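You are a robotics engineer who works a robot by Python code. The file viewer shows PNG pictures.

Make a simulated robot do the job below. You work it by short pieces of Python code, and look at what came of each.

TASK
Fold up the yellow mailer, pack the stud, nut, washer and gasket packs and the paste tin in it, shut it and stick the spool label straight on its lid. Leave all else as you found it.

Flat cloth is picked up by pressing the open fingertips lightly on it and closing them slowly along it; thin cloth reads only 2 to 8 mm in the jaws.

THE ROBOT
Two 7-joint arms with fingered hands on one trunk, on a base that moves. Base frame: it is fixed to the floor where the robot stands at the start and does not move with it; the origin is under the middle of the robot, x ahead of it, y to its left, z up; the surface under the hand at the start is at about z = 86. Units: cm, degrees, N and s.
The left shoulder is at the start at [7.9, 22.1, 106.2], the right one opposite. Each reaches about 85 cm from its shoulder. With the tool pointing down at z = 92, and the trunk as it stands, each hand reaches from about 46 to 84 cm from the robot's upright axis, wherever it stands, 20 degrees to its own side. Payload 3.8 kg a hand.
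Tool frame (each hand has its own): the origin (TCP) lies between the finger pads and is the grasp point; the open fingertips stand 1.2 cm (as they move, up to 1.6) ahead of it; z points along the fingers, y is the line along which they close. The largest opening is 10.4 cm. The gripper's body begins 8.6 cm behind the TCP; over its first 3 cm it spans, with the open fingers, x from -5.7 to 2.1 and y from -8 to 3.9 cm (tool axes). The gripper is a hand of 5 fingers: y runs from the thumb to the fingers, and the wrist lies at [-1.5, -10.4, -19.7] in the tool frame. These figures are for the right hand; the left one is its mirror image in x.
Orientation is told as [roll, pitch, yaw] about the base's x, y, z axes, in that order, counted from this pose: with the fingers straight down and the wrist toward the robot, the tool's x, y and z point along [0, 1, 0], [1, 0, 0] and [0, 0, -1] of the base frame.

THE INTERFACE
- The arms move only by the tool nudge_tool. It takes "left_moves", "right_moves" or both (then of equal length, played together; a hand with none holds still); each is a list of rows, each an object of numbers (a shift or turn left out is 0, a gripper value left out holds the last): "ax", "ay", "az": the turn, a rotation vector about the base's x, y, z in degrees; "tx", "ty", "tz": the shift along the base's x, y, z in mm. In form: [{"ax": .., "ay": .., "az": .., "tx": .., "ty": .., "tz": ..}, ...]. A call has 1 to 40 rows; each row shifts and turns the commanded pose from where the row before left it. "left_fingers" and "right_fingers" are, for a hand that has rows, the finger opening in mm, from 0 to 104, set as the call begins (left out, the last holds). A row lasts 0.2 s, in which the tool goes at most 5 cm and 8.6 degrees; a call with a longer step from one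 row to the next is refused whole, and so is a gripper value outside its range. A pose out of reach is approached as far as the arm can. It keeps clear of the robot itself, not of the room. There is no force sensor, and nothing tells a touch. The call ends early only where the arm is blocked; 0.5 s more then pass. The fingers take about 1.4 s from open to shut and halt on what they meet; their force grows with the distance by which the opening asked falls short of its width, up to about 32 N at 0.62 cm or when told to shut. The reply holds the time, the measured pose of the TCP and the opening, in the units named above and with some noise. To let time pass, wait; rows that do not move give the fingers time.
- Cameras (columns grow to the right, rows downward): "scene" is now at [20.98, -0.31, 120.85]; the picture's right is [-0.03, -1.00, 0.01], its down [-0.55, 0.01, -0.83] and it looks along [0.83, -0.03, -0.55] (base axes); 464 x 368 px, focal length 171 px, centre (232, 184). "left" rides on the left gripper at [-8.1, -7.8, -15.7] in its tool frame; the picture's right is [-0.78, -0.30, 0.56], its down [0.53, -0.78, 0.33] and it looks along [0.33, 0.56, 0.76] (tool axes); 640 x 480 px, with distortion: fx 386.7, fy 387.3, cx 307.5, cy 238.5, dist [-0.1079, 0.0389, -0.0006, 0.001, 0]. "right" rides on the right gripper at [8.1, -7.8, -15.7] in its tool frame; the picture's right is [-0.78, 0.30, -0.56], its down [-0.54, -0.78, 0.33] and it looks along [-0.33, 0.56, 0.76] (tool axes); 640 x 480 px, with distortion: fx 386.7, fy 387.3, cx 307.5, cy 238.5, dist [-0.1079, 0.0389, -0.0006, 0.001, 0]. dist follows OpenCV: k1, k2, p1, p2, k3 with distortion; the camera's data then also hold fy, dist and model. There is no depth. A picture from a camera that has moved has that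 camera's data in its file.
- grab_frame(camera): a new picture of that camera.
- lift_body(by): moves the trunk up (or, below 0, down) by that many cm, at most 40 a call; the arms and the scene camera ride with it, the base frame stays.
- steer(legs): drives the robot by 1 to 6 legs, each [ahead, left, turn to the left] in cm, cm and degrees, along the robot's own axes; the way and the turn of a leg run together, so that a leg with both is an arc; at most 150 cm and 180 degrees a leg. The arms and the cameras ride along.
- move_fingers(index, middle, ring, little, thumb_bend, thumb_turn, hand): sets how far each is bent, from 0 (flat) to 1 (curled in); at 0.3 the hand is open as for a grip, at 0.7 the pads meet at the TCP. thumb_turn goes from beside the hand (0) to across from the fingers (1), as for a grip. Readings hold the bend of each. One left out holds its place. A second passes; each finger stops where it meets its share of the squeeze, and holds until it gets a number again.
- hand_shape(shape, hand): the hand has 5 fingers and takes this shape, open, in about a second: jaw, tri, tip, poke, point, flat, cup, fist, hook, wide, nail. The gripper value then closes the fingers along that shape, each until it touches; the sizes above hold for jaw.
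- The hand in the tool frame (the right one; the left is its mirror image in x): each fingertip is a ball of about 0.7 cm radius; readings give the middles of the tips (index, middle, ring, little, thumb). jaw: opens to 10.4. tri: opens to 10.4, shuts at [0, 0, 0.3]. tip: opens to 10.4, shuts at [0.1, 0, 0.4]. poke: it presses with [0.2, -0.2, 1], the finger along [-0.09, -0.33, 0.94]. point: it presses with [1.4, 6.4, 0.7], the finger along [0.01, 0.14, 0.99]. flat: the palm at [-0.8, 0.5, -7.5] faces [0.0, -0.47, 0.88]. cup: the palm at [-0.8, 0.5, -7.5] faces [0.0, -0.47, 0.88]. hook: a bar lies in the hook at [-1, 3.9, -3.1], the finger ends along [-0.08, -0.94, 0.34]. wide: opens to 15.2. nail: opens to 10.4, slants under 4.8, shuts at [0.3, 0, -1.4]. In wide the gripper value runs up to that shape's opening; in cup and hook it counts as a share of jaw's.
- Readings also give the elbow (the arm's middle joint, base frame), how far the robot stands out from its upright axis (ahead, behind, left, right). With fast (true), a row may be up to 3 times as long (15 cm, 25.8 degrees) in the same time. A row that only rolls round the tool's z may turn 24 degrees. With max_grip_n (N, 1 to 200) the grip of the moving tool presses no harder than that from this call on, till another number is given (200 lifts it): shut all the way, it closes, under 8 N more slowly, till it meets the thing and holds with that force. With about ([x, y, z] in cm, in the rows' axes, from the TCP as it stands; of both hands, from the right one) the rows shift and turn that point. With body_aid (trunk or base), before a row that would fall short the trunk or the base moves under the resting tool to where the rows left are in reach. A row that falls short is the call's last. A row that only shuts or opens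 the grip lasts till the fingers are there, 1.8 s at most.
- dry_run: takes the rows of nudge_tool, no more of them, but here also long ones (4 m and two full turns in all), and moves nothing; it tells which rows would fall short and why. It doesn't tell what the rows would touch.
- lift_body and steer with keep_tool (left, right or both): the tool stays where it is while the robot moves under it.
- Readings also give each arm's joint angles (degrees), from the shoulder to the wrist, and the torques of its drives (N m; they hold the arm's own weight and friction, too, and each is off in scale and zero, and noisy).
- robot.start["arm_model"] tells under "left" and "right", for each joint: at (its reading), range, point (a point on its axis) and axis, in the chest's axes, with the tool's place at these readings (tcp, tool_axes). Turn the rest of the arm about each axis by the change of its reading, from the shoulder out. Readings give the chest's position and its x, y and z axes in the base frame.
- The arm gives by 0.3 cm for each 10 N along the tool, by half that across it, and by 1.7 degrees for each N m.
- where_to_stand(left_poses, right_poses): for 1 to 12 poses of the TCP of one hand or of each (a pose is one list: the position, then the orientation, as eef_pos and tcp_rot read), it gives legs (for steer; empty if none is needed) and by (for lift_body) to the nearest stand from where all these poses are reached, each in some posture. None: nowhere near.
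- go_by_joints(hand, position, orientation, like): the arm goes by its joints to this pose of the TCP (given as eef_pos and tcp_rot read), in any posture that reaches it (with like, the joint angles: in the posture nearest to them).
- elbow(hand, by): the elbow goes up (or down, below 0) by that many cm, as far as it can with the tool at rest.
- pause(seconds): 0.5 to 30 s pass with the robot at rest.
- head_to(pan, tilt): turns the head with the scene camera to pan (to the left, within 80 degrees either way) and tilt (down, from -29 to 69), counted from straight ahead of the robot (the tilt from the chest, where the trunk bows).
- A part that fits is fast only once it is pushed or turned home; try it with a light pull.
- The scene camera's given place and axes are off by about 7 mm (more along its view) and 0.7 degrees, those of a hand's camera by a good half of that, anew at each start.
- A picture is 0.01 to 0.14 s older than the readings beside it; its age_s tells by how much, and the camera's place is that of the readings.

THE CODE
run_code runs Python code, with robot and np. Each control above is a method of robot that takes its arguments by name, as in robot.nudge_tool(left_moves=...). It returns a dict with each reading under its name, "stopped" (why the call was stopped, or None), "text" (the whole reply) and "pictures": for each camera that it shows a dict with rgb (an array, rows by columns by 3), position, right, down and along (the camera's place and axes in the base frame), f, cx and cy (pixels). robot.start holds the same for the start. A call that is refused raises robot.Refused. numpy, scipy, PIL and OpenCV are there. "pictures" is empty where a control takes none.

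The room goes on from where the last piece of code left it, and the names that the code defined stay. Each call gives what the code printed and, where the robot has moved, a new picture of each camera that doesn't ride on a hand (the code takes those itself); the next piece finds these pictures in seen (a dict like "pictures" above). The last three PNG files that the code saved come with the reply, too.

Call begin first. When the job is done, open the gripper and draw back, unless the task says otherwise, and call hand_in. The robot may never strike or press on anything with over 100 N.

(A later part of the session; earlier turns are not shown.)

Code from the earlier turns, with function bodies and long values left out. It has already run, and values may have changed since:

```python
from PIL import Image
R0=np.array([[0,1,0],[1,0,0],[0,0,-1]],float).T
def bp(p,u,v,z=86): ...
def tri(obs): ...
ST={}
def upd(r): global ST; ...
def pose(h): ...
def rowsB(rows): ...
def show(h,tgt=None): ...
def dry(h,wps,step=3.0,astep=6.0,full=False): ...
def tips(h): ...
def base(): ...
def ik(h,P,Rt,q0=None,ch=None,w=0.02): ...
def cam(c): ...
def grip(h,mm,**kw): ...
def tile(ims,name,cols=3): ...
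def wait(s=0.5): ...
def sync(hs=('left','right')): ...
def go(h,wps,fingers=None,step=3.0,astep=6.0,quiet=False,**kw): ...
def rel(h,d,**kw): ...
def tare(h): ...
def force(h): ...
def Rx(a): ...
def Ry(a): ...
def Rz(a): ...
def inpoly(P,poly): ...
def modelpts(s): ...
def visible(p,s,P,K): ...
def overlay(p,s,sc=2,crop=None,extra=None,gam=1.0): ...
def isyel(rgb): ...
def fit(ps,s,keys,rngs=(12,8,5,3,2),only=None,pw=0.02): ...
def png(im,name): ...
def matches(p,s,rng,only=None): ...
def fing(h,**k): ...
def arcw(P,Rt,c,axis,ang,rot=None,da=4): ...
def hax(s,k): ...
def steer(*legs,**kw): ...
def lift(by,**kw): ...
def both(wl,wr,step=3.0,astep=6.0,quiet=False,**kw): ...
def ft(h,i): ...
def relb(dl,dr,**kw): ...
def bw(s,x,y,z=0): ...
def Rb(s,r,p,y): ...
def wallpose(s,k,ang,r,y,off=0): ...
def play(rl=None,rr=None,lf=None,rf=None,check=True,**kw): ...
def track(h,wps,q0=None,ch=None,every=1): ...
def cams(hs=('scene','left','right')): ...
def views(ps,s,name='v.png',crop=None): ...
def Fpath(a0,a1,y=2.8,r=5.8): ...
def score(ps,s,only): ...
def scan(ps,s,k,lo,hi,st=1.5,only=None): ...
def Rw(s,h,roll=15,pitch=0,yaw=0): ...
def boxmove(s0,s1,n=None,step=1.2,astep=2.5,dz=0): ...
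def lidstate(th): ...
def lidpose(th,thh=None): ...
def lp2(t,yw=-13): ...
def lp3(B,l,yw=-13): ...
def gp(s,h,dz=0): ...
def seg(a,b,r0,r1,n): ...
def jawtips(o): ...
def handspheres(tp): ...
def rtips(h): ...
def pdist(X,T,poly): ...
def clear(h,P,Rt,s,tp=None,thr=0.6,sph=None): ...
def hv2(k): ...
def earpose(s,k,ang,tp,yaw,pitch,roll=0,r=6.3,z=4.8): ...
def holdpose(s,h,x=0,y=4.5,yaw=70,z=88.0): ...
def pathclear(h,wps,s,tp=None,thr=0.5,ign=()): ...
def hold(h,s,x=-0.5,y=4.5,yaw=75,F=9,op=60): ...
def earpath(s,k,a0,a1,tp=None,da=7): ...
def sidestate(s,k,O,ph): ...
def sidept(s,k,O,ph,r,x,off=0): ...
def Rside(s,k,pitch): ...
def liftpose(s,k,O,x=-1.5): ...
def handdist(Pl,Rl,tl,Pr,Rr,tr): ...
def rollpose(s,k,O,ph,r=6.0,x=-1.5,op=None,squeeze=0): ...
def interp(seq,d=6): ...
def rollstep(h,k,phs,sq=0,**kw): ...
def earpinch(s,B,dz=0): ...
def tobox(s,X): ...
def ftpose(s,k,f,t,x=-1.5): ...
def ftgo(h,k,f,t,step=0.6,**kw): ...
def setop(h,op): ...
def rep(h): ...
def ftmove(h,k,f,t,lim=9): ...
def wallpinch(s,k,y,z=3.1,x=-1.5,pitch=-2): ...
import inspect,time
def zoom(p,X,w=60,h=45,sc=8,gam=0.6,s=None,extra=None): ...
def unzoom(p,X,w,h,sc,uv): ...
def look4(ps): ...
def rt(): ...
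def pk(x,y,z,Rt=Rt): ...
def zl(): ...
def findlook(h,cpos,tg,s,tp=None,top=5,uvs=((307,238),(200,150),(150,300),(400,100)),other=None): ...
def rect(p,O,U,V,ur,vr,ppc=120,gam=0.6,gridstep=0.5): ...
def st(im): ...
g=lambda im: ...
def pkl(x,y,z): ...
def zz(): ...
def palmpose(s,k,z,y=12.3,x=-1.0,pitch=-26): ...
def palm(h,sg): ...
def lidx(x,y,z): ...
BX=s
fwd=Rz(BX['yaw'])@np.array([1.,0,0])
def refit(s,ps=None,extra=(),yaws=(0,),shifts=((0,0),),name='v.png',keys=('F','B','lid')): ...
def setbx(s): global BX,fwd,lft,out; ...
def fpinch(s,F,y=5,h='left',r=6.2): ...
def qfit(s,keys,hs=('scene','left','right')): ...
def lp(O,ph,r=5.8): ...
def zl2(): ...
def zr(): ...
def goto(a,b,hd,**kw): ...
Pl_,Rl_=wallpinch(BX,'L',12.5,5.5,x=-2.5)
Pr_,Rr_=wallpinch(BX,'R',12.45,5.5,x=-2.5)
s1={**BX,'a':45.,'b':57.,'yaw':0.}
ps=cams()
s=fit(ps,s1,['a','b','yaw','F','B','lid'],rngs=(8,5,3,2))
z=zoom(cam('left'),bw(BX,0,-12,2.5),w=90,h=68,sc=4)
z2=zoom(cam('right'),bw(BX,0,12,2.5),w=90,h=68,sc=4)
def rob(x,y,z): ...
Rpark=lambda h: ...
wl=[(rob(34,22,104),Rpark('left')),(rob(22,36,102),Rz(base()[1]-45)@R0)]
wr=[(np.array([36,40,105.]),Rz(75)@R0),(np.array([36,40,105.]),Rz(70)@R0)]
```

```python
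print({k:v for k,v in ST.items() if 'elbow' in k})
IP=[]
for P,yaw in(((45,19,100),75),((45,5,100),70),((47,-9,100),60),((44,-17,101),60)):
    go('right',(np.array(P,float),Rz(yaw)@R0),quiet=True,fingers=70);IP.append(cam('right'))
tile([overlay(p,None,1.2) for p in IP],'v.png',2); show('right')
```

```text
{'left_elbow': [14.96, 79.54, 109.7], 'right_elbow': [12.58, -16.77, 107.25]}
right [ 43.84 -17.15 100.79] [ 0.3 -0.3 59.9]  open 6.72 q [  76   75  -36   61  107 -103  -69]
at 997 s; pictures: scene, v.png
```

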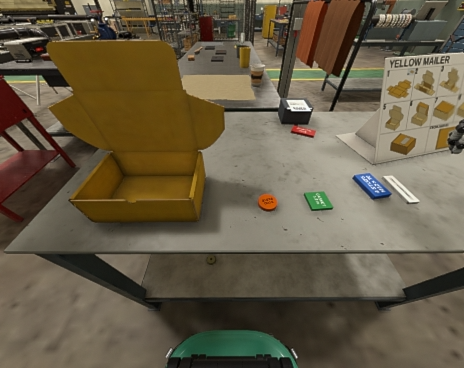

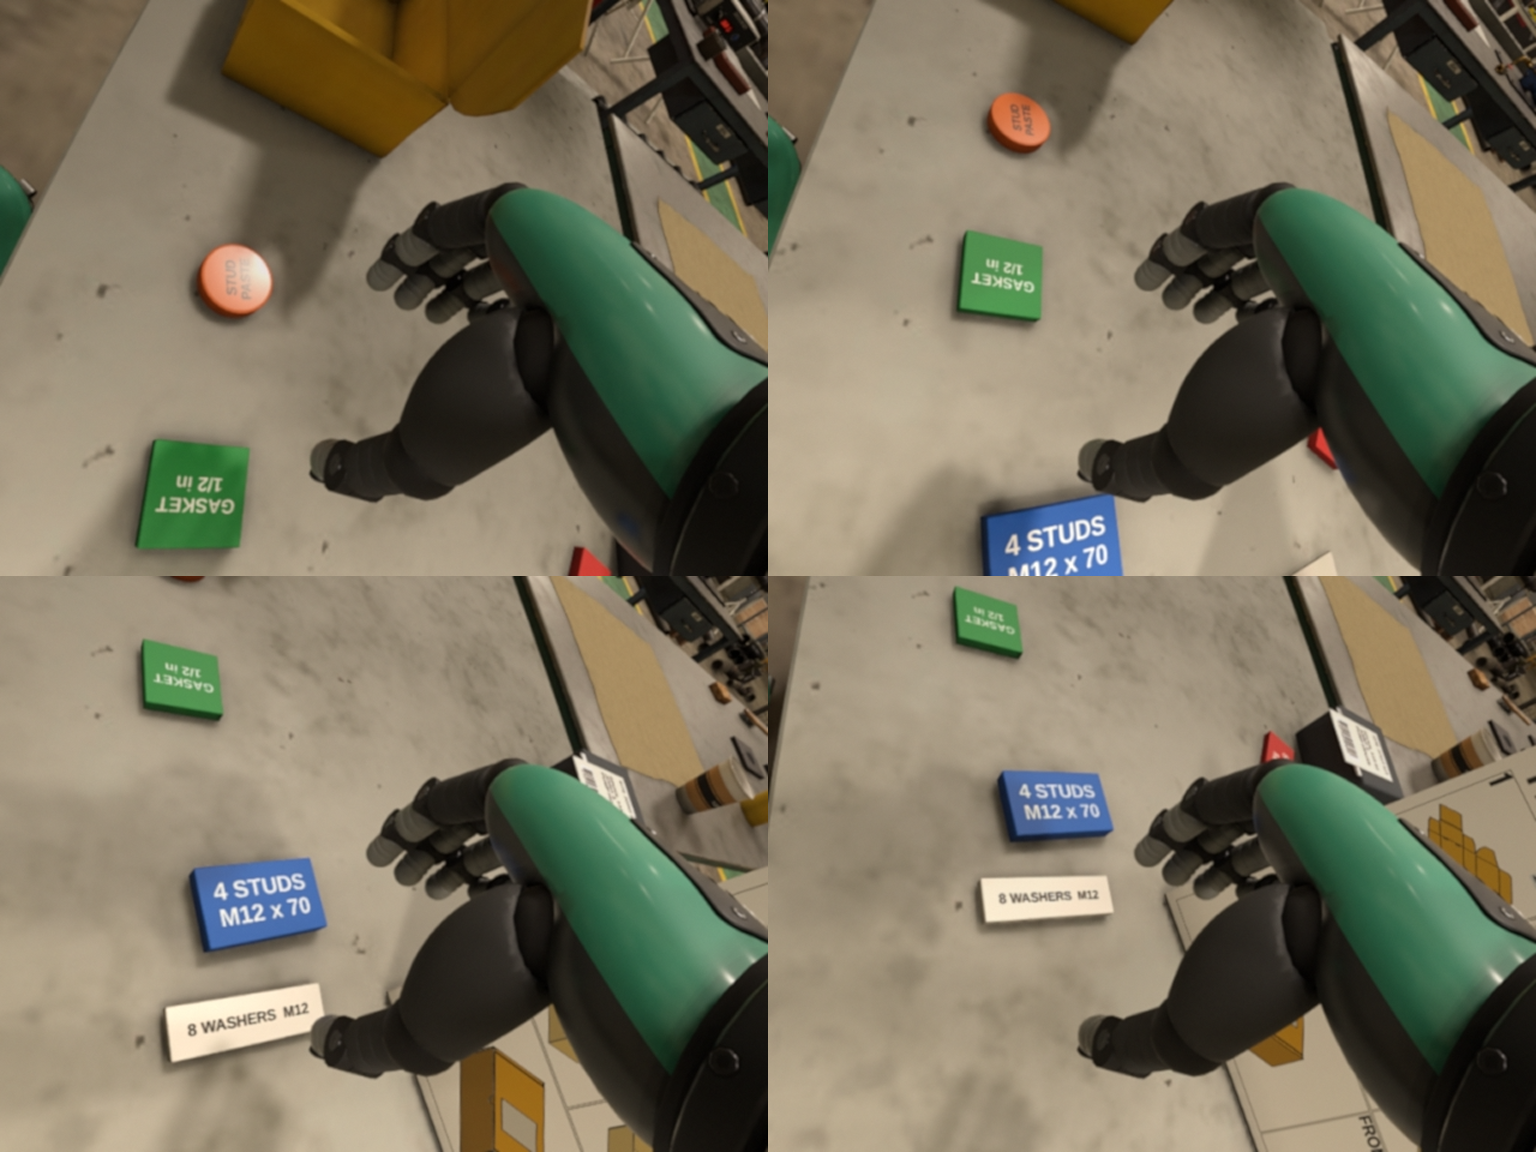

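```python
OFF=[(0,0),(768,0),(0,576),(768,576)]
def ob(i,u,v,L=None): return ((L or IP)[i],(u-OFF[i][0]+.5)/1.2-.5,(v-OFF[i][1]+.5)/1.2-.5)
def item(name,views_,L=None):
    C=[];E=[]
    for k in range(4):
        o=[ob(i,*c[k],L) for i,c in views_.items() if c[k]];X,e=tri(o) if len(o)>1 else (np.full(3,np.nan),[0]);C.append(X);E.append(max(e))
    z=np.nanmean([c[2] for c in C])
    C2=np.array([np.mean([bp(*ob(i,*c[k],L),z) for i,c in views_.items() if c[k]],0) for k in range(4)])
    u=(C2[1]-C2[0]+C2[2]-C2[3])/2;v=(C2[0]-C2[3]+C2[1]-C2[2])/2
    d=dict(c=C2.mean(0),L=np.linalg.norm(u),W=np.linalg.norm(v),yaw=np.degrees(np.arctan2(u[1],u[0])),h=z-86.02)
    print(name,{k:np.round(x,2) for k,x in d.items()},np.round([c[2] for c in C],2),np.round(E,2));return d
IT={}
IT['gasket']=item('gasket',{0:[(155,439),(249,447),(240,546),(138,546)],1:[(967,231),(1042,246),(1040,316),(961,310)],2:[(144,640),(218,657),(223,713),(145,703)]})
IT['studs']=item('studs',{2:[(198,868),(311,858),(326,925),(212,947)],3:[(1003,771),(1098,773),(1112,829),(1014,834)],1:[(988,516),(1113,494),None,None]})
IT['wash']=item('wash',{2:[(167,1007),(320,984),None,(173,1060)],3:[(982,878),(1108,876),(1113,912),(986,920)]})
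X,e=tri([ob(0,236,279),ob(1,1021,120)]);print(X,e,np.linalg.norm(bp(*ob(0,200,279),X[2])-bp(*ob(0,272,279),X[2])))
IT['tin']=dict(c=X,L=5.2,W=5.2,yaw=0,h=X[2]-86.02)
print('card base',bp(*ob(3,1165,897),86.02),bp(*ob(3,1255,1150),86.02),bp(*ob(2,388,997),86.02))
tile([zoom(IP[1],X,40,30,8),zoom(IP[2],IT['gasket']['c'],40,30,8),zoom(IP[3],IT['studs']['c'],60,45,16/3),zoom(IP[3],IT['wash']['c'],60,45,16/3)],'v.png',2)
```

```text
gasket {'c': array([42.86, 13.03, 86.82]), 'L': np.float64(5.56), 'W': np.float64(5.53), 'yaw': np.float64(5.91), 'h': np.float64(0.8)} [86.81 86.76 87.03 86.66] [0.1  0.11 0.15 0.11]
studs {'c': array([47.98, -3.98, 87.52]), 'L': np.float64(8.34), 'W': np.float64(5.08), 'yaw': np.float64(9.57), 'h': np.float64(1.5)} [87.19 87.44 87.95 87.5 ] [0.15 0.16 0.08 0.18]
wash {'c': array([ 46.61, -11.62,  87.6 ]), 'L': np.float64(9.7), 'W': np.float64(2.81), 'yaw': np.float64(4.13), 'h': np.float64(1.58)} [87.46 87.84   nan 87.5 ] [0.02 0.05 0.   0.06]
[42.14911231 26.38002377 87.26942329] [0.06517133962977062, 0.0651713396297697] 5.046599249065486
card base [ 58.01103118 -10.83036086  86.02      ] [ 63.41971864 -32.43286446  86.02      ] [ 58.1222597  -11.19945688  86.02      ]
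at 997 s; pictures: v.png
```

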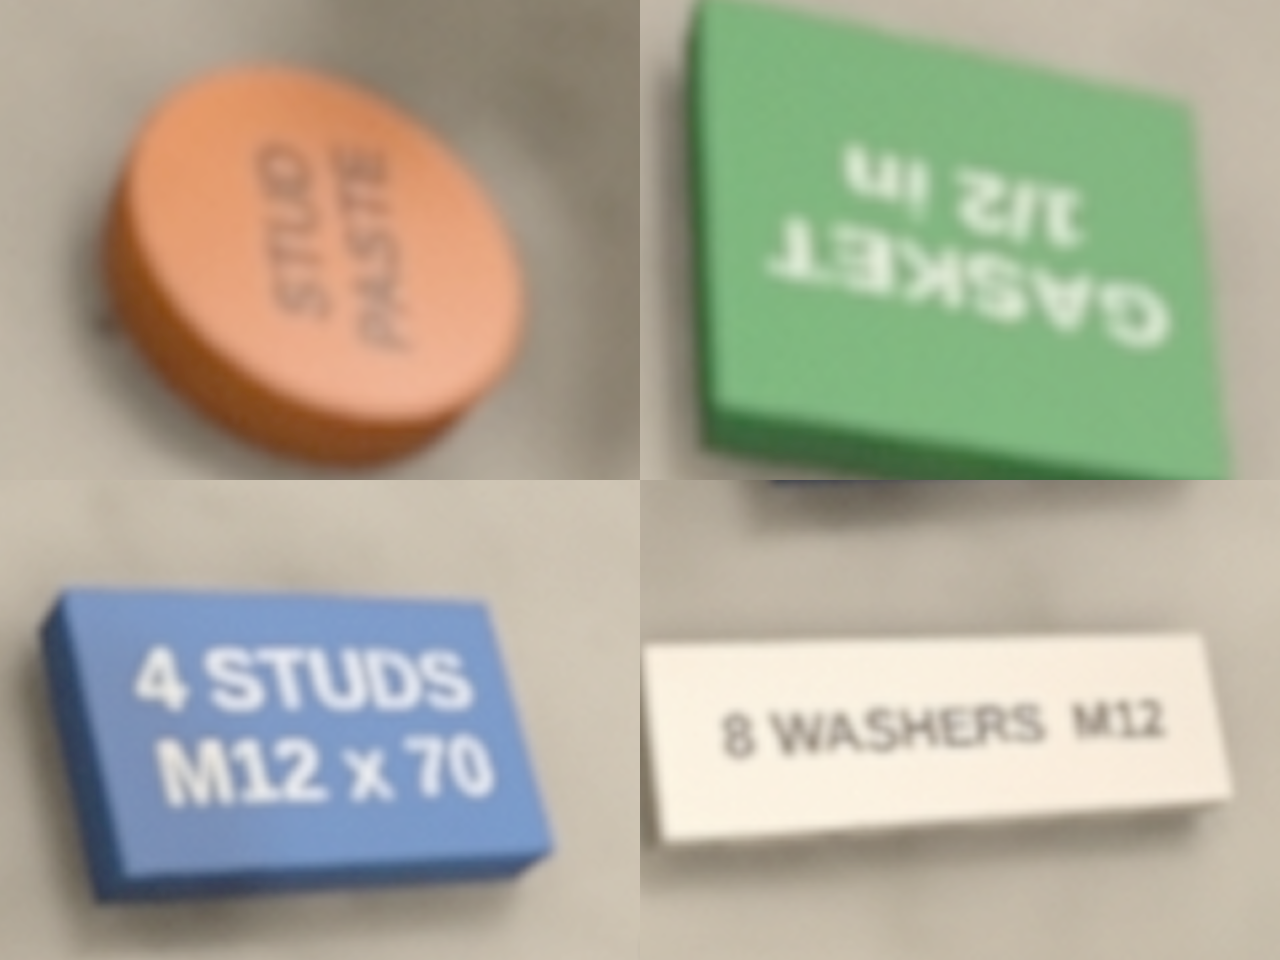

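```python
go('right',(np.array([40,10,104.]),Rz(80)@R0),quiet=True)
goto(-3,14,0)
def gpose(it,z,yaw=None,off=-0.4):
    R=Rz(it['yaw']+90 if yaw is None else yaw)@R0;c=it['c'].copy();c[2]=z;return c-R[:,0]*off,R
def corners(it,z=None):
    u=Rz(it['yaw'])[:,0]*it['L']/2;v=Rz(it['yaw'])[:,1]*it['W']/2;c=it['c'].copy()
    if z is not None: c[2]=z
    return [c-u+v,c+u+v,c+u-v,c-u-v]
it=IT['studs'];w=[gpose(it,100),gpose(it,92.5)];print(dry('right',w));go('right',w,fingers=72)
p=cam('right');Image.fromarray(overlay(p,None,2,extra=corners(it)+corners(IT['wash']))).save('r.png');print(tips('right').round(1))
```

```text
base (array([-2.8, 12.9]), -0.1999999999999993)
every row is in reach
right [47.59 -4.02 92.4 ] [-0.1 -0.2 99.6] err [ 0.    0.03 -0.1 ] open 6.9 q [ 73  48 -49  91 105 -91 -60]
[[46.3 -0.  92. ]
 [47.9  0.4 92. ]
 [49.6  0.8 92.3]
 [51.   1.  93.7]
 [48.3 -8.4 92. ]]
at 1006 s; pictures: scene, r.png
```

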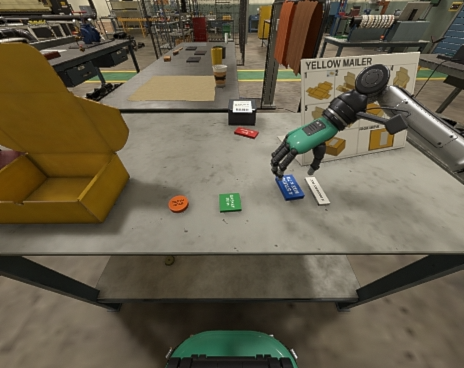

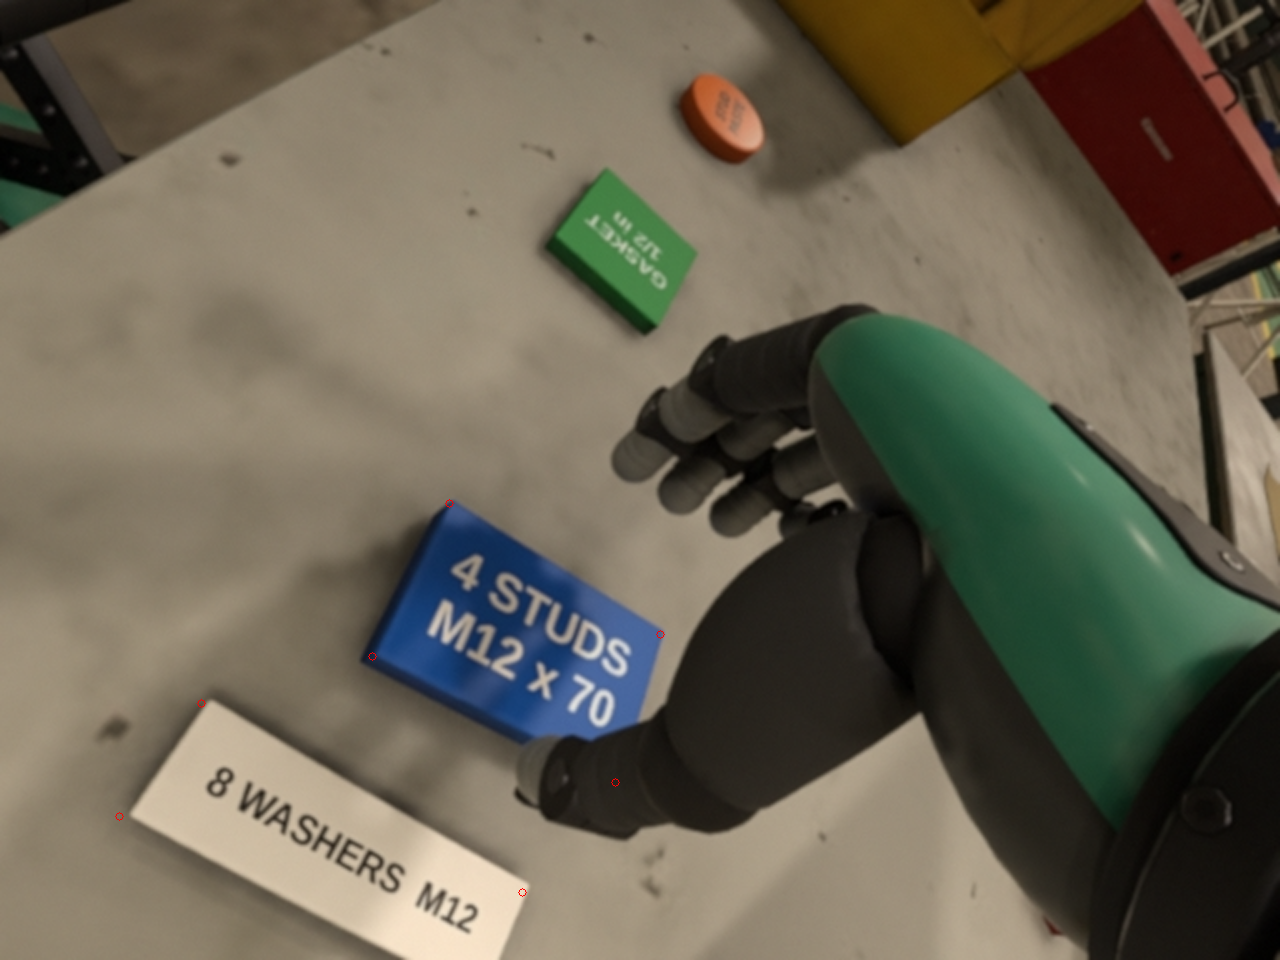

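```python
pW=p
go('right',gpose(it,88.2),quiet=True);tare('right');go('right',gpose(it,87.35),quiet=True);print(tips('right')[:,2].round(2),force('right').round(1))
grip('right',0,max_grip_n=18);wait(0.8);show('right');print(rtips('right').round(2))
rel('right',[0,0,2],step=0.8,quiet=True);rel('right',[0,0,4],quiet=True);show('right');print(force('right').round(1))
p=cam('right');Image.fromarray(overlay(p,None,2)).save('r.png')
```

```text
[86.82 86.9  87.18 88.56 86.88] [ 0.2 -0.4 -0.1]
right [47.49 -4.07 87.28] [-0.  -0.2 99.6]  open 4.55 q [ 68  48 -50  91 102 -87 -64]
[[ 0.49  3.    0.41]
 [-1.04  3.01  0.43]
 [-2.7   2.96 -0.01]
 [-4.22  4.12 -1.21]
 [ 0.1  -3.07  0.33]]
right [47.65 -3.96 93.03] [ 0.  -0.2 99.5]  open 4.55 q [ 74  47 -49  91 105 -92 -59]
[-0.1 -0.6 -2.6]
at 1011 s; pictures: scene, r.png
```

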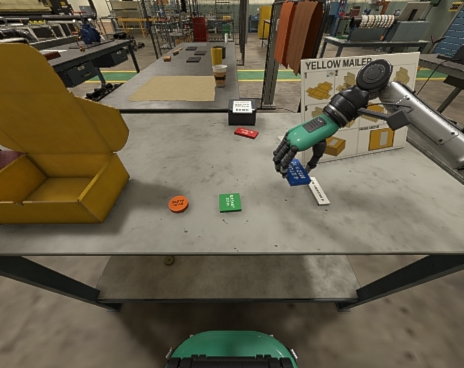

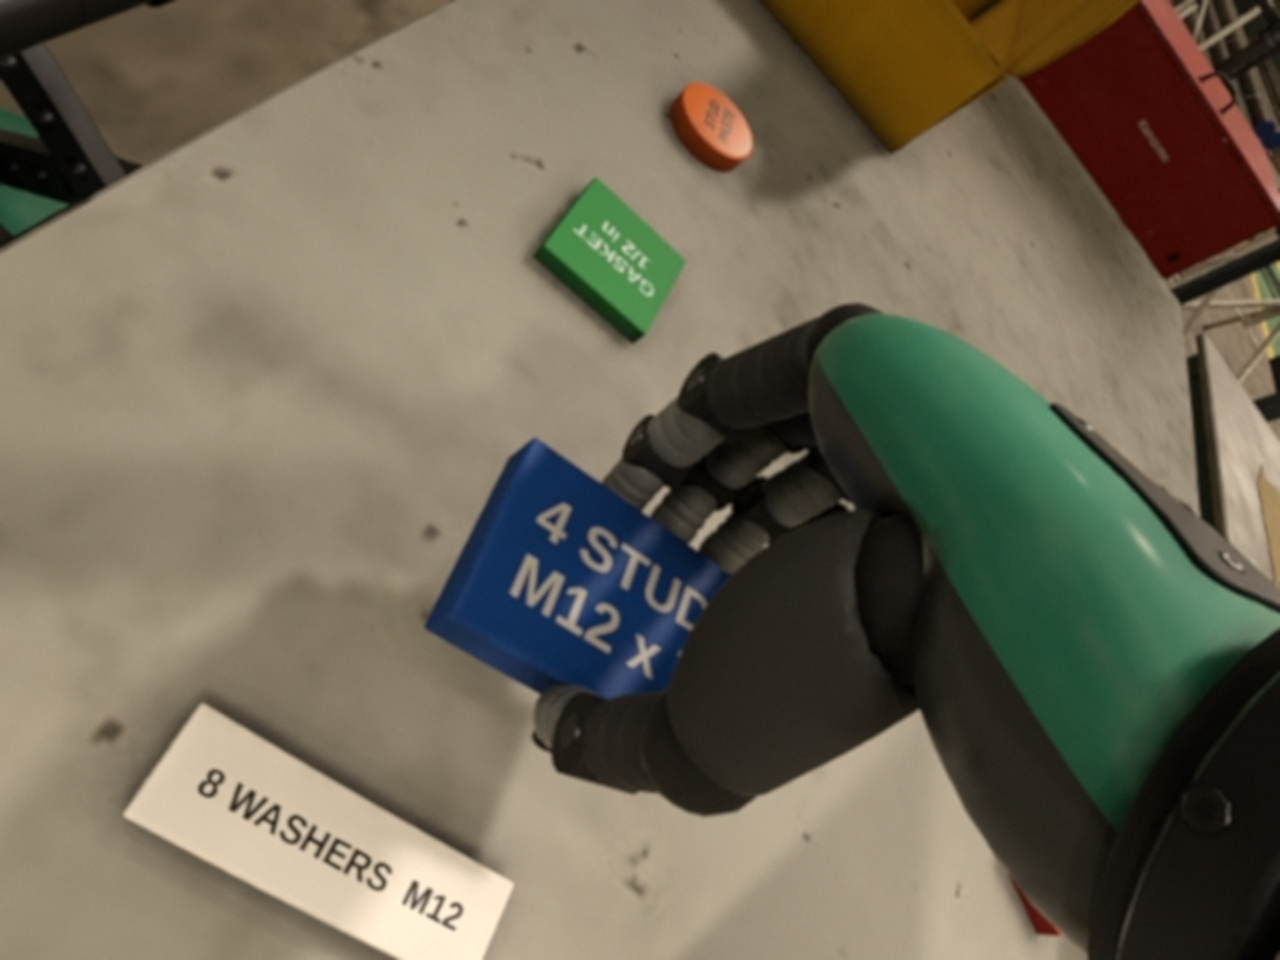

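```python
def tobox_stand(bb=60):
    p0,_=base();go('right',(np.array([42,p0[1]-10,102.]),Rz(85)@R0),quiet=True,step=2.5,astep=4)
    goto(-3,bb,0);ps=cams(('scene','right'));s=fit(ps,BX,['a','b','yaw','F','B','lid'],rngs=(6,4,3,2));setbx(s);return ps
ps=tobox_stand()
def place(x,y,z0,opn,zg=87.3,yaw=90,off=-0.4,F=3):
    "z0: height of the surface in the box frame; zg: TCP height when the thing stood on the bench"
    R=Rb(BX,0,0,yaw);P=bw(BX,x,y,0)-R[:,0]*off;P[2]=zg-86.02+BX['z']+z0
    w=[(np.r_[P[:2],101.5],R),(P+[0,0,0.7],R)]
    c=clear('right',P,R,BX,jawtips(opn),0.4);print('clear:',c,pathclear('right',w,BX,jawtips(opn),0.4,('floor',)))
    assert all(k.split(':')[0] in('','floor','table') for k in c.split(' | '))
    go('right',w,quiet=True,step=2);tare('right')
    for i in range(9):
        rel('right',[0,0,-0.13],quiet=True);f=force('right')
        if f[2]>F: break
    print('down',i,round(pose('right')[0][2]-P[2],2),f.round(1))
    setop('right',opn);rel('right',[0,0,2.5],step=1.3,quiet=True);p=cam('right');go('right',(np.r_[P[:2]-fwd[:2]*2,102],R),quiet=True)
    tile([overlay(p,None,1.2),overlay(cam('right'),None,1.2)],'v.png',2)
place(0.8,6.0,0.125,60,F=4.5)
```

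```text
base (array([-3.4, 59.1]), -0.10000000000000142)
fit {'a': 45.11, 'b': 56.96, 'yaw': 0.4, 'F': 89.18, 'B': 88.9, 'lid': 3.03} n 703 med 0.38
  row 15 [45.5 63.  92.6] ['Lr:f1 0.1', 'Li:f1 0.1']
clear: floor:tip0 0.2,tip1 0.2,tip4 0.3 | FL:f0 0.1 | BL:f1 -0.2,f2 0.3 | L:f1 0.3 | Li:f1 -0.4,f2 0.1,f0 0.3 False
Traceback (most recent call last):
  File "code165", line 18, in <module>
    place(0.8,6.0,0.125,60,F=4.5)
    ~~~~~^^^^^^^^^^^^^^^^^^^^^^^^
  File "code165", line 10, in place
    assert all(k.split(':')[0] in('','floor','table') for k in c.split(' | '))
           ~~~^^^^^^^^^^^^^^^^^^^^^^^^^^^^^^^^^^^^^^^^^^^^^^^^^^^^^^^^^^^^^^^^
AssertionError
at 1018 s; pictures: scene
```

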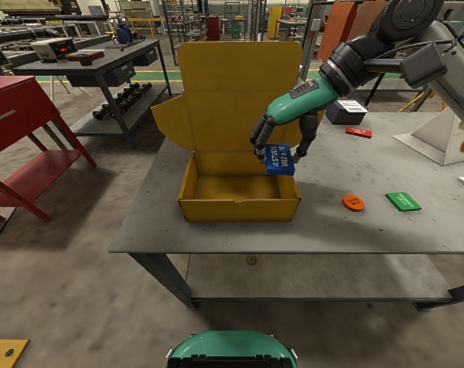

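```python
place(0.6,4.7,0.125,60,F=4.5)
```

```text
clear: floor:tip0 0.2,tip1 0.2,tip4 0.3 True
down 4 0.07 [ 0.7 -0.1  5.2]
at 1027 s; pictures: scene, v.png
```

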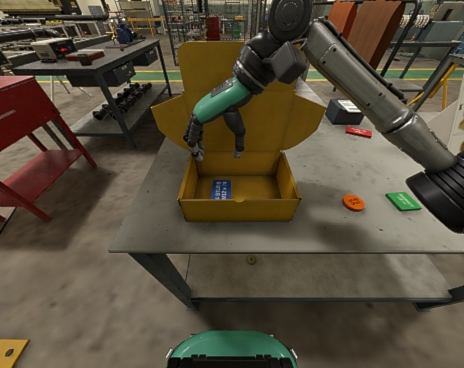

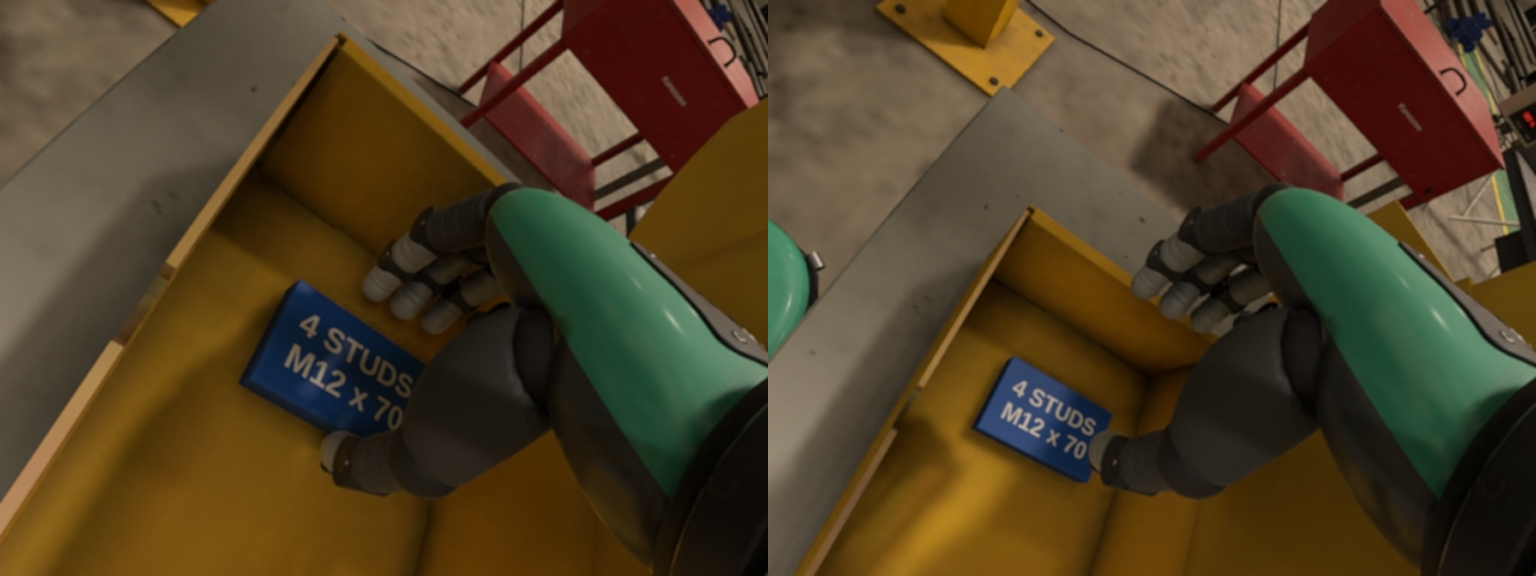

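```python
def park(h):
    sg=1 if h=='left' else -1;hd=base()[1]
    go(h,[(rob(36,sg*16,104),Rz(hd-sg*70)@R0),(rob(25,sg*36,102),Rz(hd-sg*45)@R0)])
park('right')
goto(-1.5,-6,0)
print(ST.get('chest'),[k for k in ST.keys()])
p=cam('scene');Image.fromarray(overlay(p,None,6,(130,60,330,210))).save('v.png')
```

```text
right [ 21.46  22.91 101.62] [-0.1 -0.3 44.8] err [-0.08 -0.15 -0.38] open 6.09 q [ 97 139 -65 139 134 -74 -43]
base (array([-1.1, -4.1]), 0.3000000000000007)
None ['stopped', 'text', 't', 'left_eef_pos', 'left_tcp_rot', 'left_opening', 'left_shape', 'left_bend', 'left_fingertips', 'left_joint angles', 'left_joint torques', 'left_elbow', 'right_eef_pos', 'right_tcp_rot', 'right_opening', 'right_shape', 'right_bend', 'right_fingertips', 'right_joint angles', 'right_joint torques', 'right_elbow', 'trunk travel left (down, up)', 'robot x, y, heading', 'stands out', 'chest position', 'chest axes', 'head pan, tilt', 'pictures']
at 1036 s; pictures: scene, v.png
```

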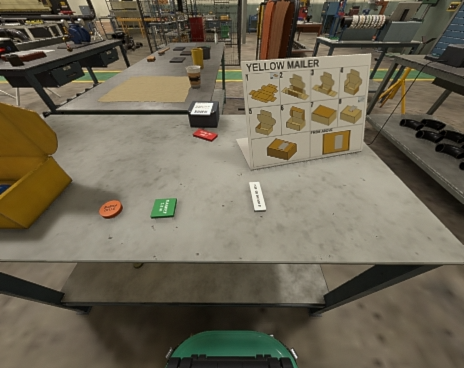

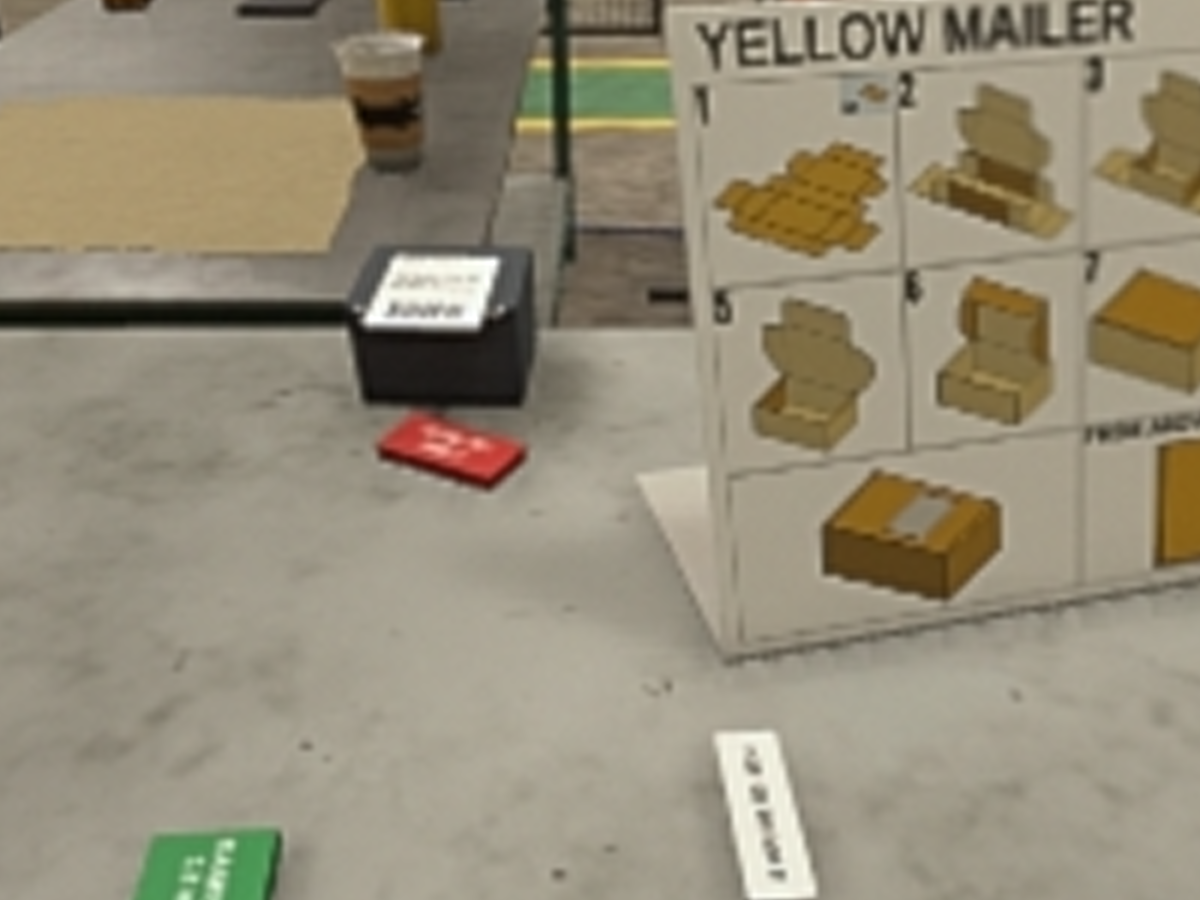

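```python
print(ST['stands out'],ST['chest position'],ST['trunk travel left (down, up)'])
w=[(np.array([42,26,104.]),Rz(-35)@R0),(np.array([64,16,101.]),Rz(-20)@Ry(-10)@R0)]
print(dry('left',w));go('left',w,fingers=70)
NP=[cam('left')]
for P,R in(((76,14,99),Rz(-25)@Ry(-10)@R0),((78,16,96),Rz(-40)@Ry(-15)@R0),((77,9,98),Rz(-5)@Ry(-20)@R0)):
    print(dry('left',(np.array(P,float),R)));go('left',(np.array(P,float),R));NP.append(cam('left'))
tile([overlay(p,None,1.2) for p in NP],'v.png',2)
```

```text
[31.7, 38.5, 49.6, 49.8] [-0.41, -4.57, 111.42] [-18.9, 26.8]
every row is in reach
left [ 63.92  16.36 101.05] [ -0.3  -9.7 -20.1] err [-0.08  0.36  0.05] open 6.79 q [ 93  52 -67  92  72 -63  19]
every row is in reach
left [76.05 14.12 98.94] [  0.1 -10.  -25. ] err [ 0.05  0.12 -0.06] open 6.8 q [ 96  26 -65  46  77 -57  -9]
left hand would fall short: row 3 (row 3: the arm is stretched; short by 0.6 cm and 2.0 degrees; the last pose is in reach with the trunk moved by -5.0 cm; with body_aid the robot looks for a place from which the rows are in reach)
Traceback (most recent call last):
  File "code168", line 6, in <module>
    print(dry('left',(np.array(P,float),R)));go('left',(np.array(P,float),R));NP.append(cam('left'))
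                                             ~~^^^^^^^^^^^^^^^^^^^^^^^^^^^^^^
  File "code18", line 34, in go
    ok=play(rl=rows,lf=fingers,**kw) if h=='left' else play(rr=rows,rf=fingers,**kw)
       ~~~~^^^^^^^^^^^^^^^^^^^^^^^^^
  File "code37", line 13, in play
    if not t.startswith('every'): raise RuntimeError('dry: '+t)
                                  ^^^^^^^^^^^^^^^^^^^^^^^^^^^^^
RuntimeError: dry: left hand would fall short: row 3 (row 3: the arm is stretched; short by 0.6 cm and 2.0 degrees; the last pose is in reach with the trunk moved by -5.0 cm; with body_aid the robot looks for a place from which the rows are in reach)
at 1042 s; pictures: scene
```

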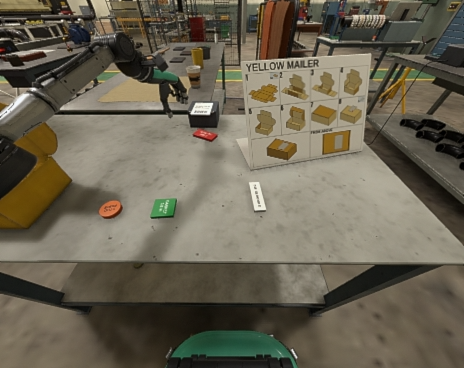

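```python
for P,R in(((74,6,97),Rz(0)@Ry(-20)@R0),((76,12,95),Rz(-25)@Ry(-35)@R0)):
    go('left',(np.array(P,float),R));NP.append(cam('left'))
tile([overlay(p,None,1.2) for p in NP],'v.png',2)
```

```text
left [74.06  6.33 97.21] [ -0.1 -19.9   0.1] err [0.06 0.33 0.21] open 6.8 q [ 94  27 -76  74  38 -59  54]
left [76.27 12.28 95.08] [ -0.1 -35.2 -24.8] err [0.27 0.28 0.08] open 6.8 q [ 90  42 -82  71  69 -16  14]
at 1046 s; pictures: scene, v.png
```

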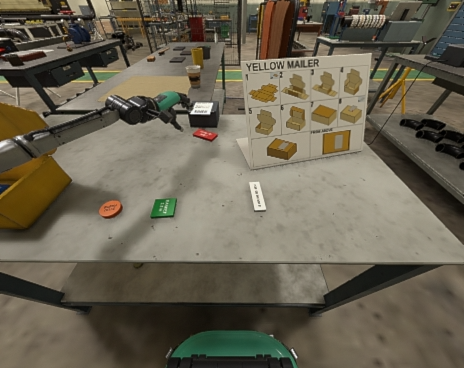

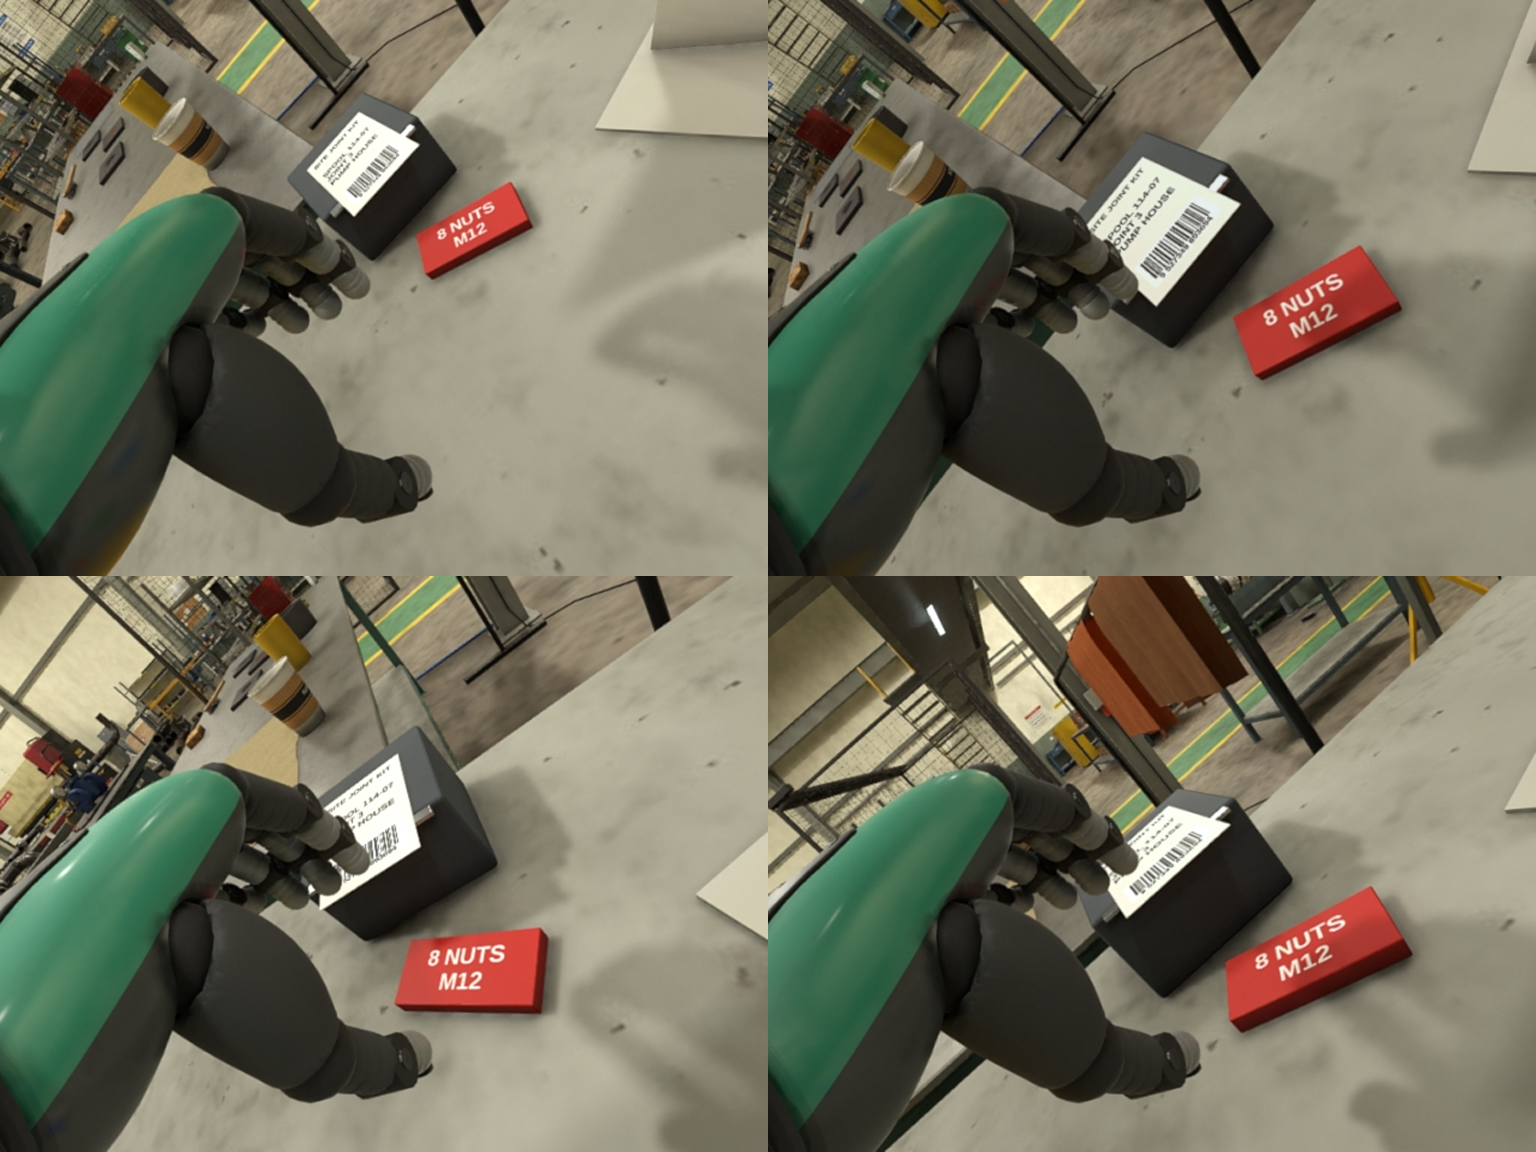

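```python
IT['nuts']=item('nuts',{0:[(417,235),(511,183),(530,216),(426,270)],1:[(1233,318),(1359,246),(1398,300),(1256,372)],2:[(411,940),(541,929),(536,1006),(396,1004)],3:[(1227,962),(1371,888),(1402,937),(1230,1019)]},NP)
def T4(*c):
    X,e=tri([ob(i,*uv,NP) for i,uv in enumerate(c) if uv]);print(X.round(2),np.round(e,2));return X
LBR=T4((361,111),(1141,157),(398,753),(1171,801));LFR=T4((420,142),(1241,204),(420,845),(1231,822));LFL=T4((355,216),(1156,306),(320,908),(1127,918))
print('LBL',bp(*ob(0,307,169,NP),LBR[2]).round(2),np.linalg.norm(LBR-LFR),np.linalg.norm(LFL-LFR))
DR_=T4((456,170),(1273,226),(497,863),(1292,879));DL_=T4((372,260),(1173,347),(366,940),(1165,997))
print('bar');T4((413,128),(1226,180),(428,807),(1226,810));T4((331,217),None,None,(1103,922))
print('card foot',T4((596,128),(1468,170),(697,895),(1506,810)))
print(np.round(corners(IT['nuts']),1))
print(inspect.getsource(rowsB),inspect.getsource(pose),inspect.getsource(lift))
```

```text
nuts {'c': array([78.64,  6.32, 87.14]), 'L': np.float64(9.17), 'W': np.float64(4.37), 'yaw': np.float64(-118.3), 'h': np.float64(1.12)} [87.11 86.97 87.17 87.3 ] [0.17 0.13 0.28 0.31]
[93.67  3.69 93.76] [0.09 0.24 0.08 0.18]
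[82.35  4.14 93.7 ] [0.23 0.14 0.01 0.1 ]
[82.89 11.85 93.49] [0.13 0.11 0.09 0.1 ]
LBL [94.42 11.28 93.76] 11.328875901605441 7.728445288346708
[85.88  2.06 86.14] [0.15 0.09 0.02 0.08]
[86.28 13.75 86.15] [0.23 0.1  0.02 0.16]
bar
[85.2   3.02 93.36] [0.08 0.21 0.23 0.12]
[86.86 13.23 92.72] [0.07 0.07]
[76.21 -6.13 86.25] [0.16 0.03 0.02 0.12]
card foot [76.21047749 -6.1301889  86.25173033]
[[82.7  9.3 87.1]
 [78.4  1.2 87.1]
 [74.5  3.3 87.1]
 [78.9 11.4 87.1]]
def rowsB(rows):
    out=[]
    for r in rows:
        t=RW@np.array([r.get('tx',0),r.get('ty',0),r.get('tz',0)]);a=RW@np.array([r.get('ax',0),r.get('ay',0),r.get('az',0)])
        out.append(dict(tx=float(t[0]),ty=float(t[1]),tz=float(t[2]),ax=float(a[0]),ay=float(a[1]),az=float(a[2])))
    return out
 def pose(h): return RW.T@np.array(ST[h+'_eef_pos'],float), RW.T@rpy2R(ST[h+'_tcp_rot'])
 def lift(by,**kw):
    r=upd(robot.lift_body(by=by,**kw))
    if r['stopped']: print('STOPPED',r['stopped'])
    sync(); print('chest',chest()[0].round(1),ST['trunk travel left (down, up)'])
at 1046 s; pictures: none, as the robot has not moved
```

```python
def boxd(X,c,hs,yaw):
    Y=np.abs((X-np.array(c))@Rz(yaw))-np.array(hs);return np.linalg.norm(np.maximum(Y,0),axis=1)+np.minimum(Y.max(1),0)
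OBS={'label':((88.3,7.7,93.68),(5.7,3.9,0.12),-3),'disp':((92.1,7.6,89.7),(6,5.9,3.7),-2),'card':((69.5,-32,103),(8.5,23.5,17),14),'table':((64,10,80),(35,75,6.02),0)}
def oclear(h,P,R,tp,obs=None):
    C,r,nm=handspheres(tp);X=P+(C*([-1,1,1] if h=='left' else 1))@R.T;o=[]
    for k,b in (obs or OBS).items():
        d=boxd(X,*b)-r;i=d.argmin();o.append('%s:%s %.1f'%(k,nm[i],d[i]))
    return ' '.join(o)
it=IT['nuts'];g=Rz(-28.3)[:,0]
TPn=jawtips(55).copy();TPn[4]=[10.8,-3.6,-8.3]
for pit in(-20,-30,-40):
    R=Rz(-28.3)@Ry(pit)@R0;F=it['c']+g*3.5;F[2]=86.95
    P=F-R@(TPn[1]*[-1,1,1]+[-0.3,0,0]);q,e=ik('left',P,R,np.array(ST['left_joint angles']),None)
    print(pit,P.round(1),oclear('left',P,R,TPn),q.round(),round(e,2),((P+(TPn*[-1,1,1])@R.T)[:,2]).round(2),dry('left',(P,R)))
```

```text
-20 [78.4  5.6 86.1] label:f2 0.4 disp:f2 2.3 card:tip4 6.3 table:tip0 0.2 [ 82.  16. -62.  42.  74. -34. -14.] 0.0 [86.95 86.95 87.31 88.59 92.66] every row is in reach
-30 [78.5  5.5 85.5] label:f2 1.2 disp:f2 2.6 card:tip4 6.9 table:tip0 0.2 [ 75.  20. -59.  49.  73. -23. -17.] 0.0 [86.95 86.95 87.3  88.48 90.9 ] every row is in reach
-40 [78.8  5.3 85. ] label:f2 1.9 disp:tip2 2.8 card:tip4 7.2 table:tip0 0.2 [ 83.  25. -89.  50.  35.   3.  47.] 0.0 [86.95 86.95 87.28 88.33 89.03] every row is in reach
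at 1046 s; pictures: scene
```

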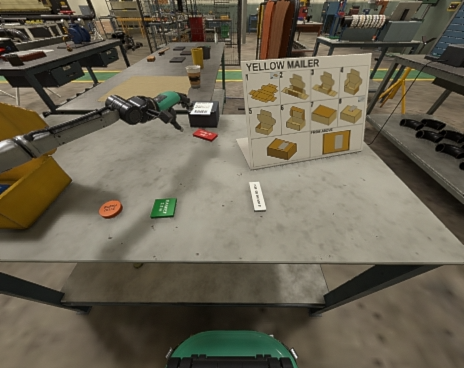

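```python
R=Rz(-28.3)@Ry(-35)@R0
def ftp(d,z): F=it['c']+g*d;F[2]=z;return F-R@(TPn[1]*[-1,1,1]+[-0.3,0,0]),R
go('left',ftp(-3,95),fingers=55);fing('left',thumb_bend=0.0,thumb_turn=0.0);wait(0.5);TPn=rtips('left').copy();print(TPn.round(1))
w=[ftp(-1,89.2),ftp(2.3,88.6),ftp(3.5,88.2),ftp(3.6,87.0)]
for x in w: print(oclear('left',*x,TPn))
print(dry('left',w));go('left',w[:2],step=1.5)
p=cam('left');Image.fromarray(overlay(p,None,2,extra=corners(it))).save('l.png');print(tips('left').round(1))
```

```text
left [73.12  8.48 93.45] [ -0.1 -35.3 -28.2] err [ 0.19 -0.    0.16] open 5.59 q [ 86  43 -80  79  56 -17  25]
[[ 0.6  3.5  0.4]
 [-1.1  3.5  0.4]
 [-2.8  3.5  0.1]
 [-4.3  3.7 -1.2]
 [ 1.7 -7.4 -0.5]]
label:f2 4.0 disp:tip3 6.7 card:f0 13.0 table:tip4 -3.1
label:f2 1.4 disp:tip3 3.8 card:f0 12.7 table:tip4 -3.7
label:f2 0.7 disp:tip3 2.7 card:cam 12.6 table:tip4 -4.1
label:f1 1.6 disp:tip3 2.6 card:cam 12.6 table:tip4 -5.3
every row is in reach
left [74.93  6.66 89.33] [ -0.9 -29.  -28.2] err [-2.65  0.66  2.43] open 10.58 q [ 101   32 -109   65   84   -8   17]
[[77.5  4.6 90.7]
 [78.3  6.1 90.7]
 [79.   7.7 90.9]
 [79.3  9.2 92.1]
 [66.8  8.4 86.5]]
at 1051 s; pictures: scene, l.png
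```

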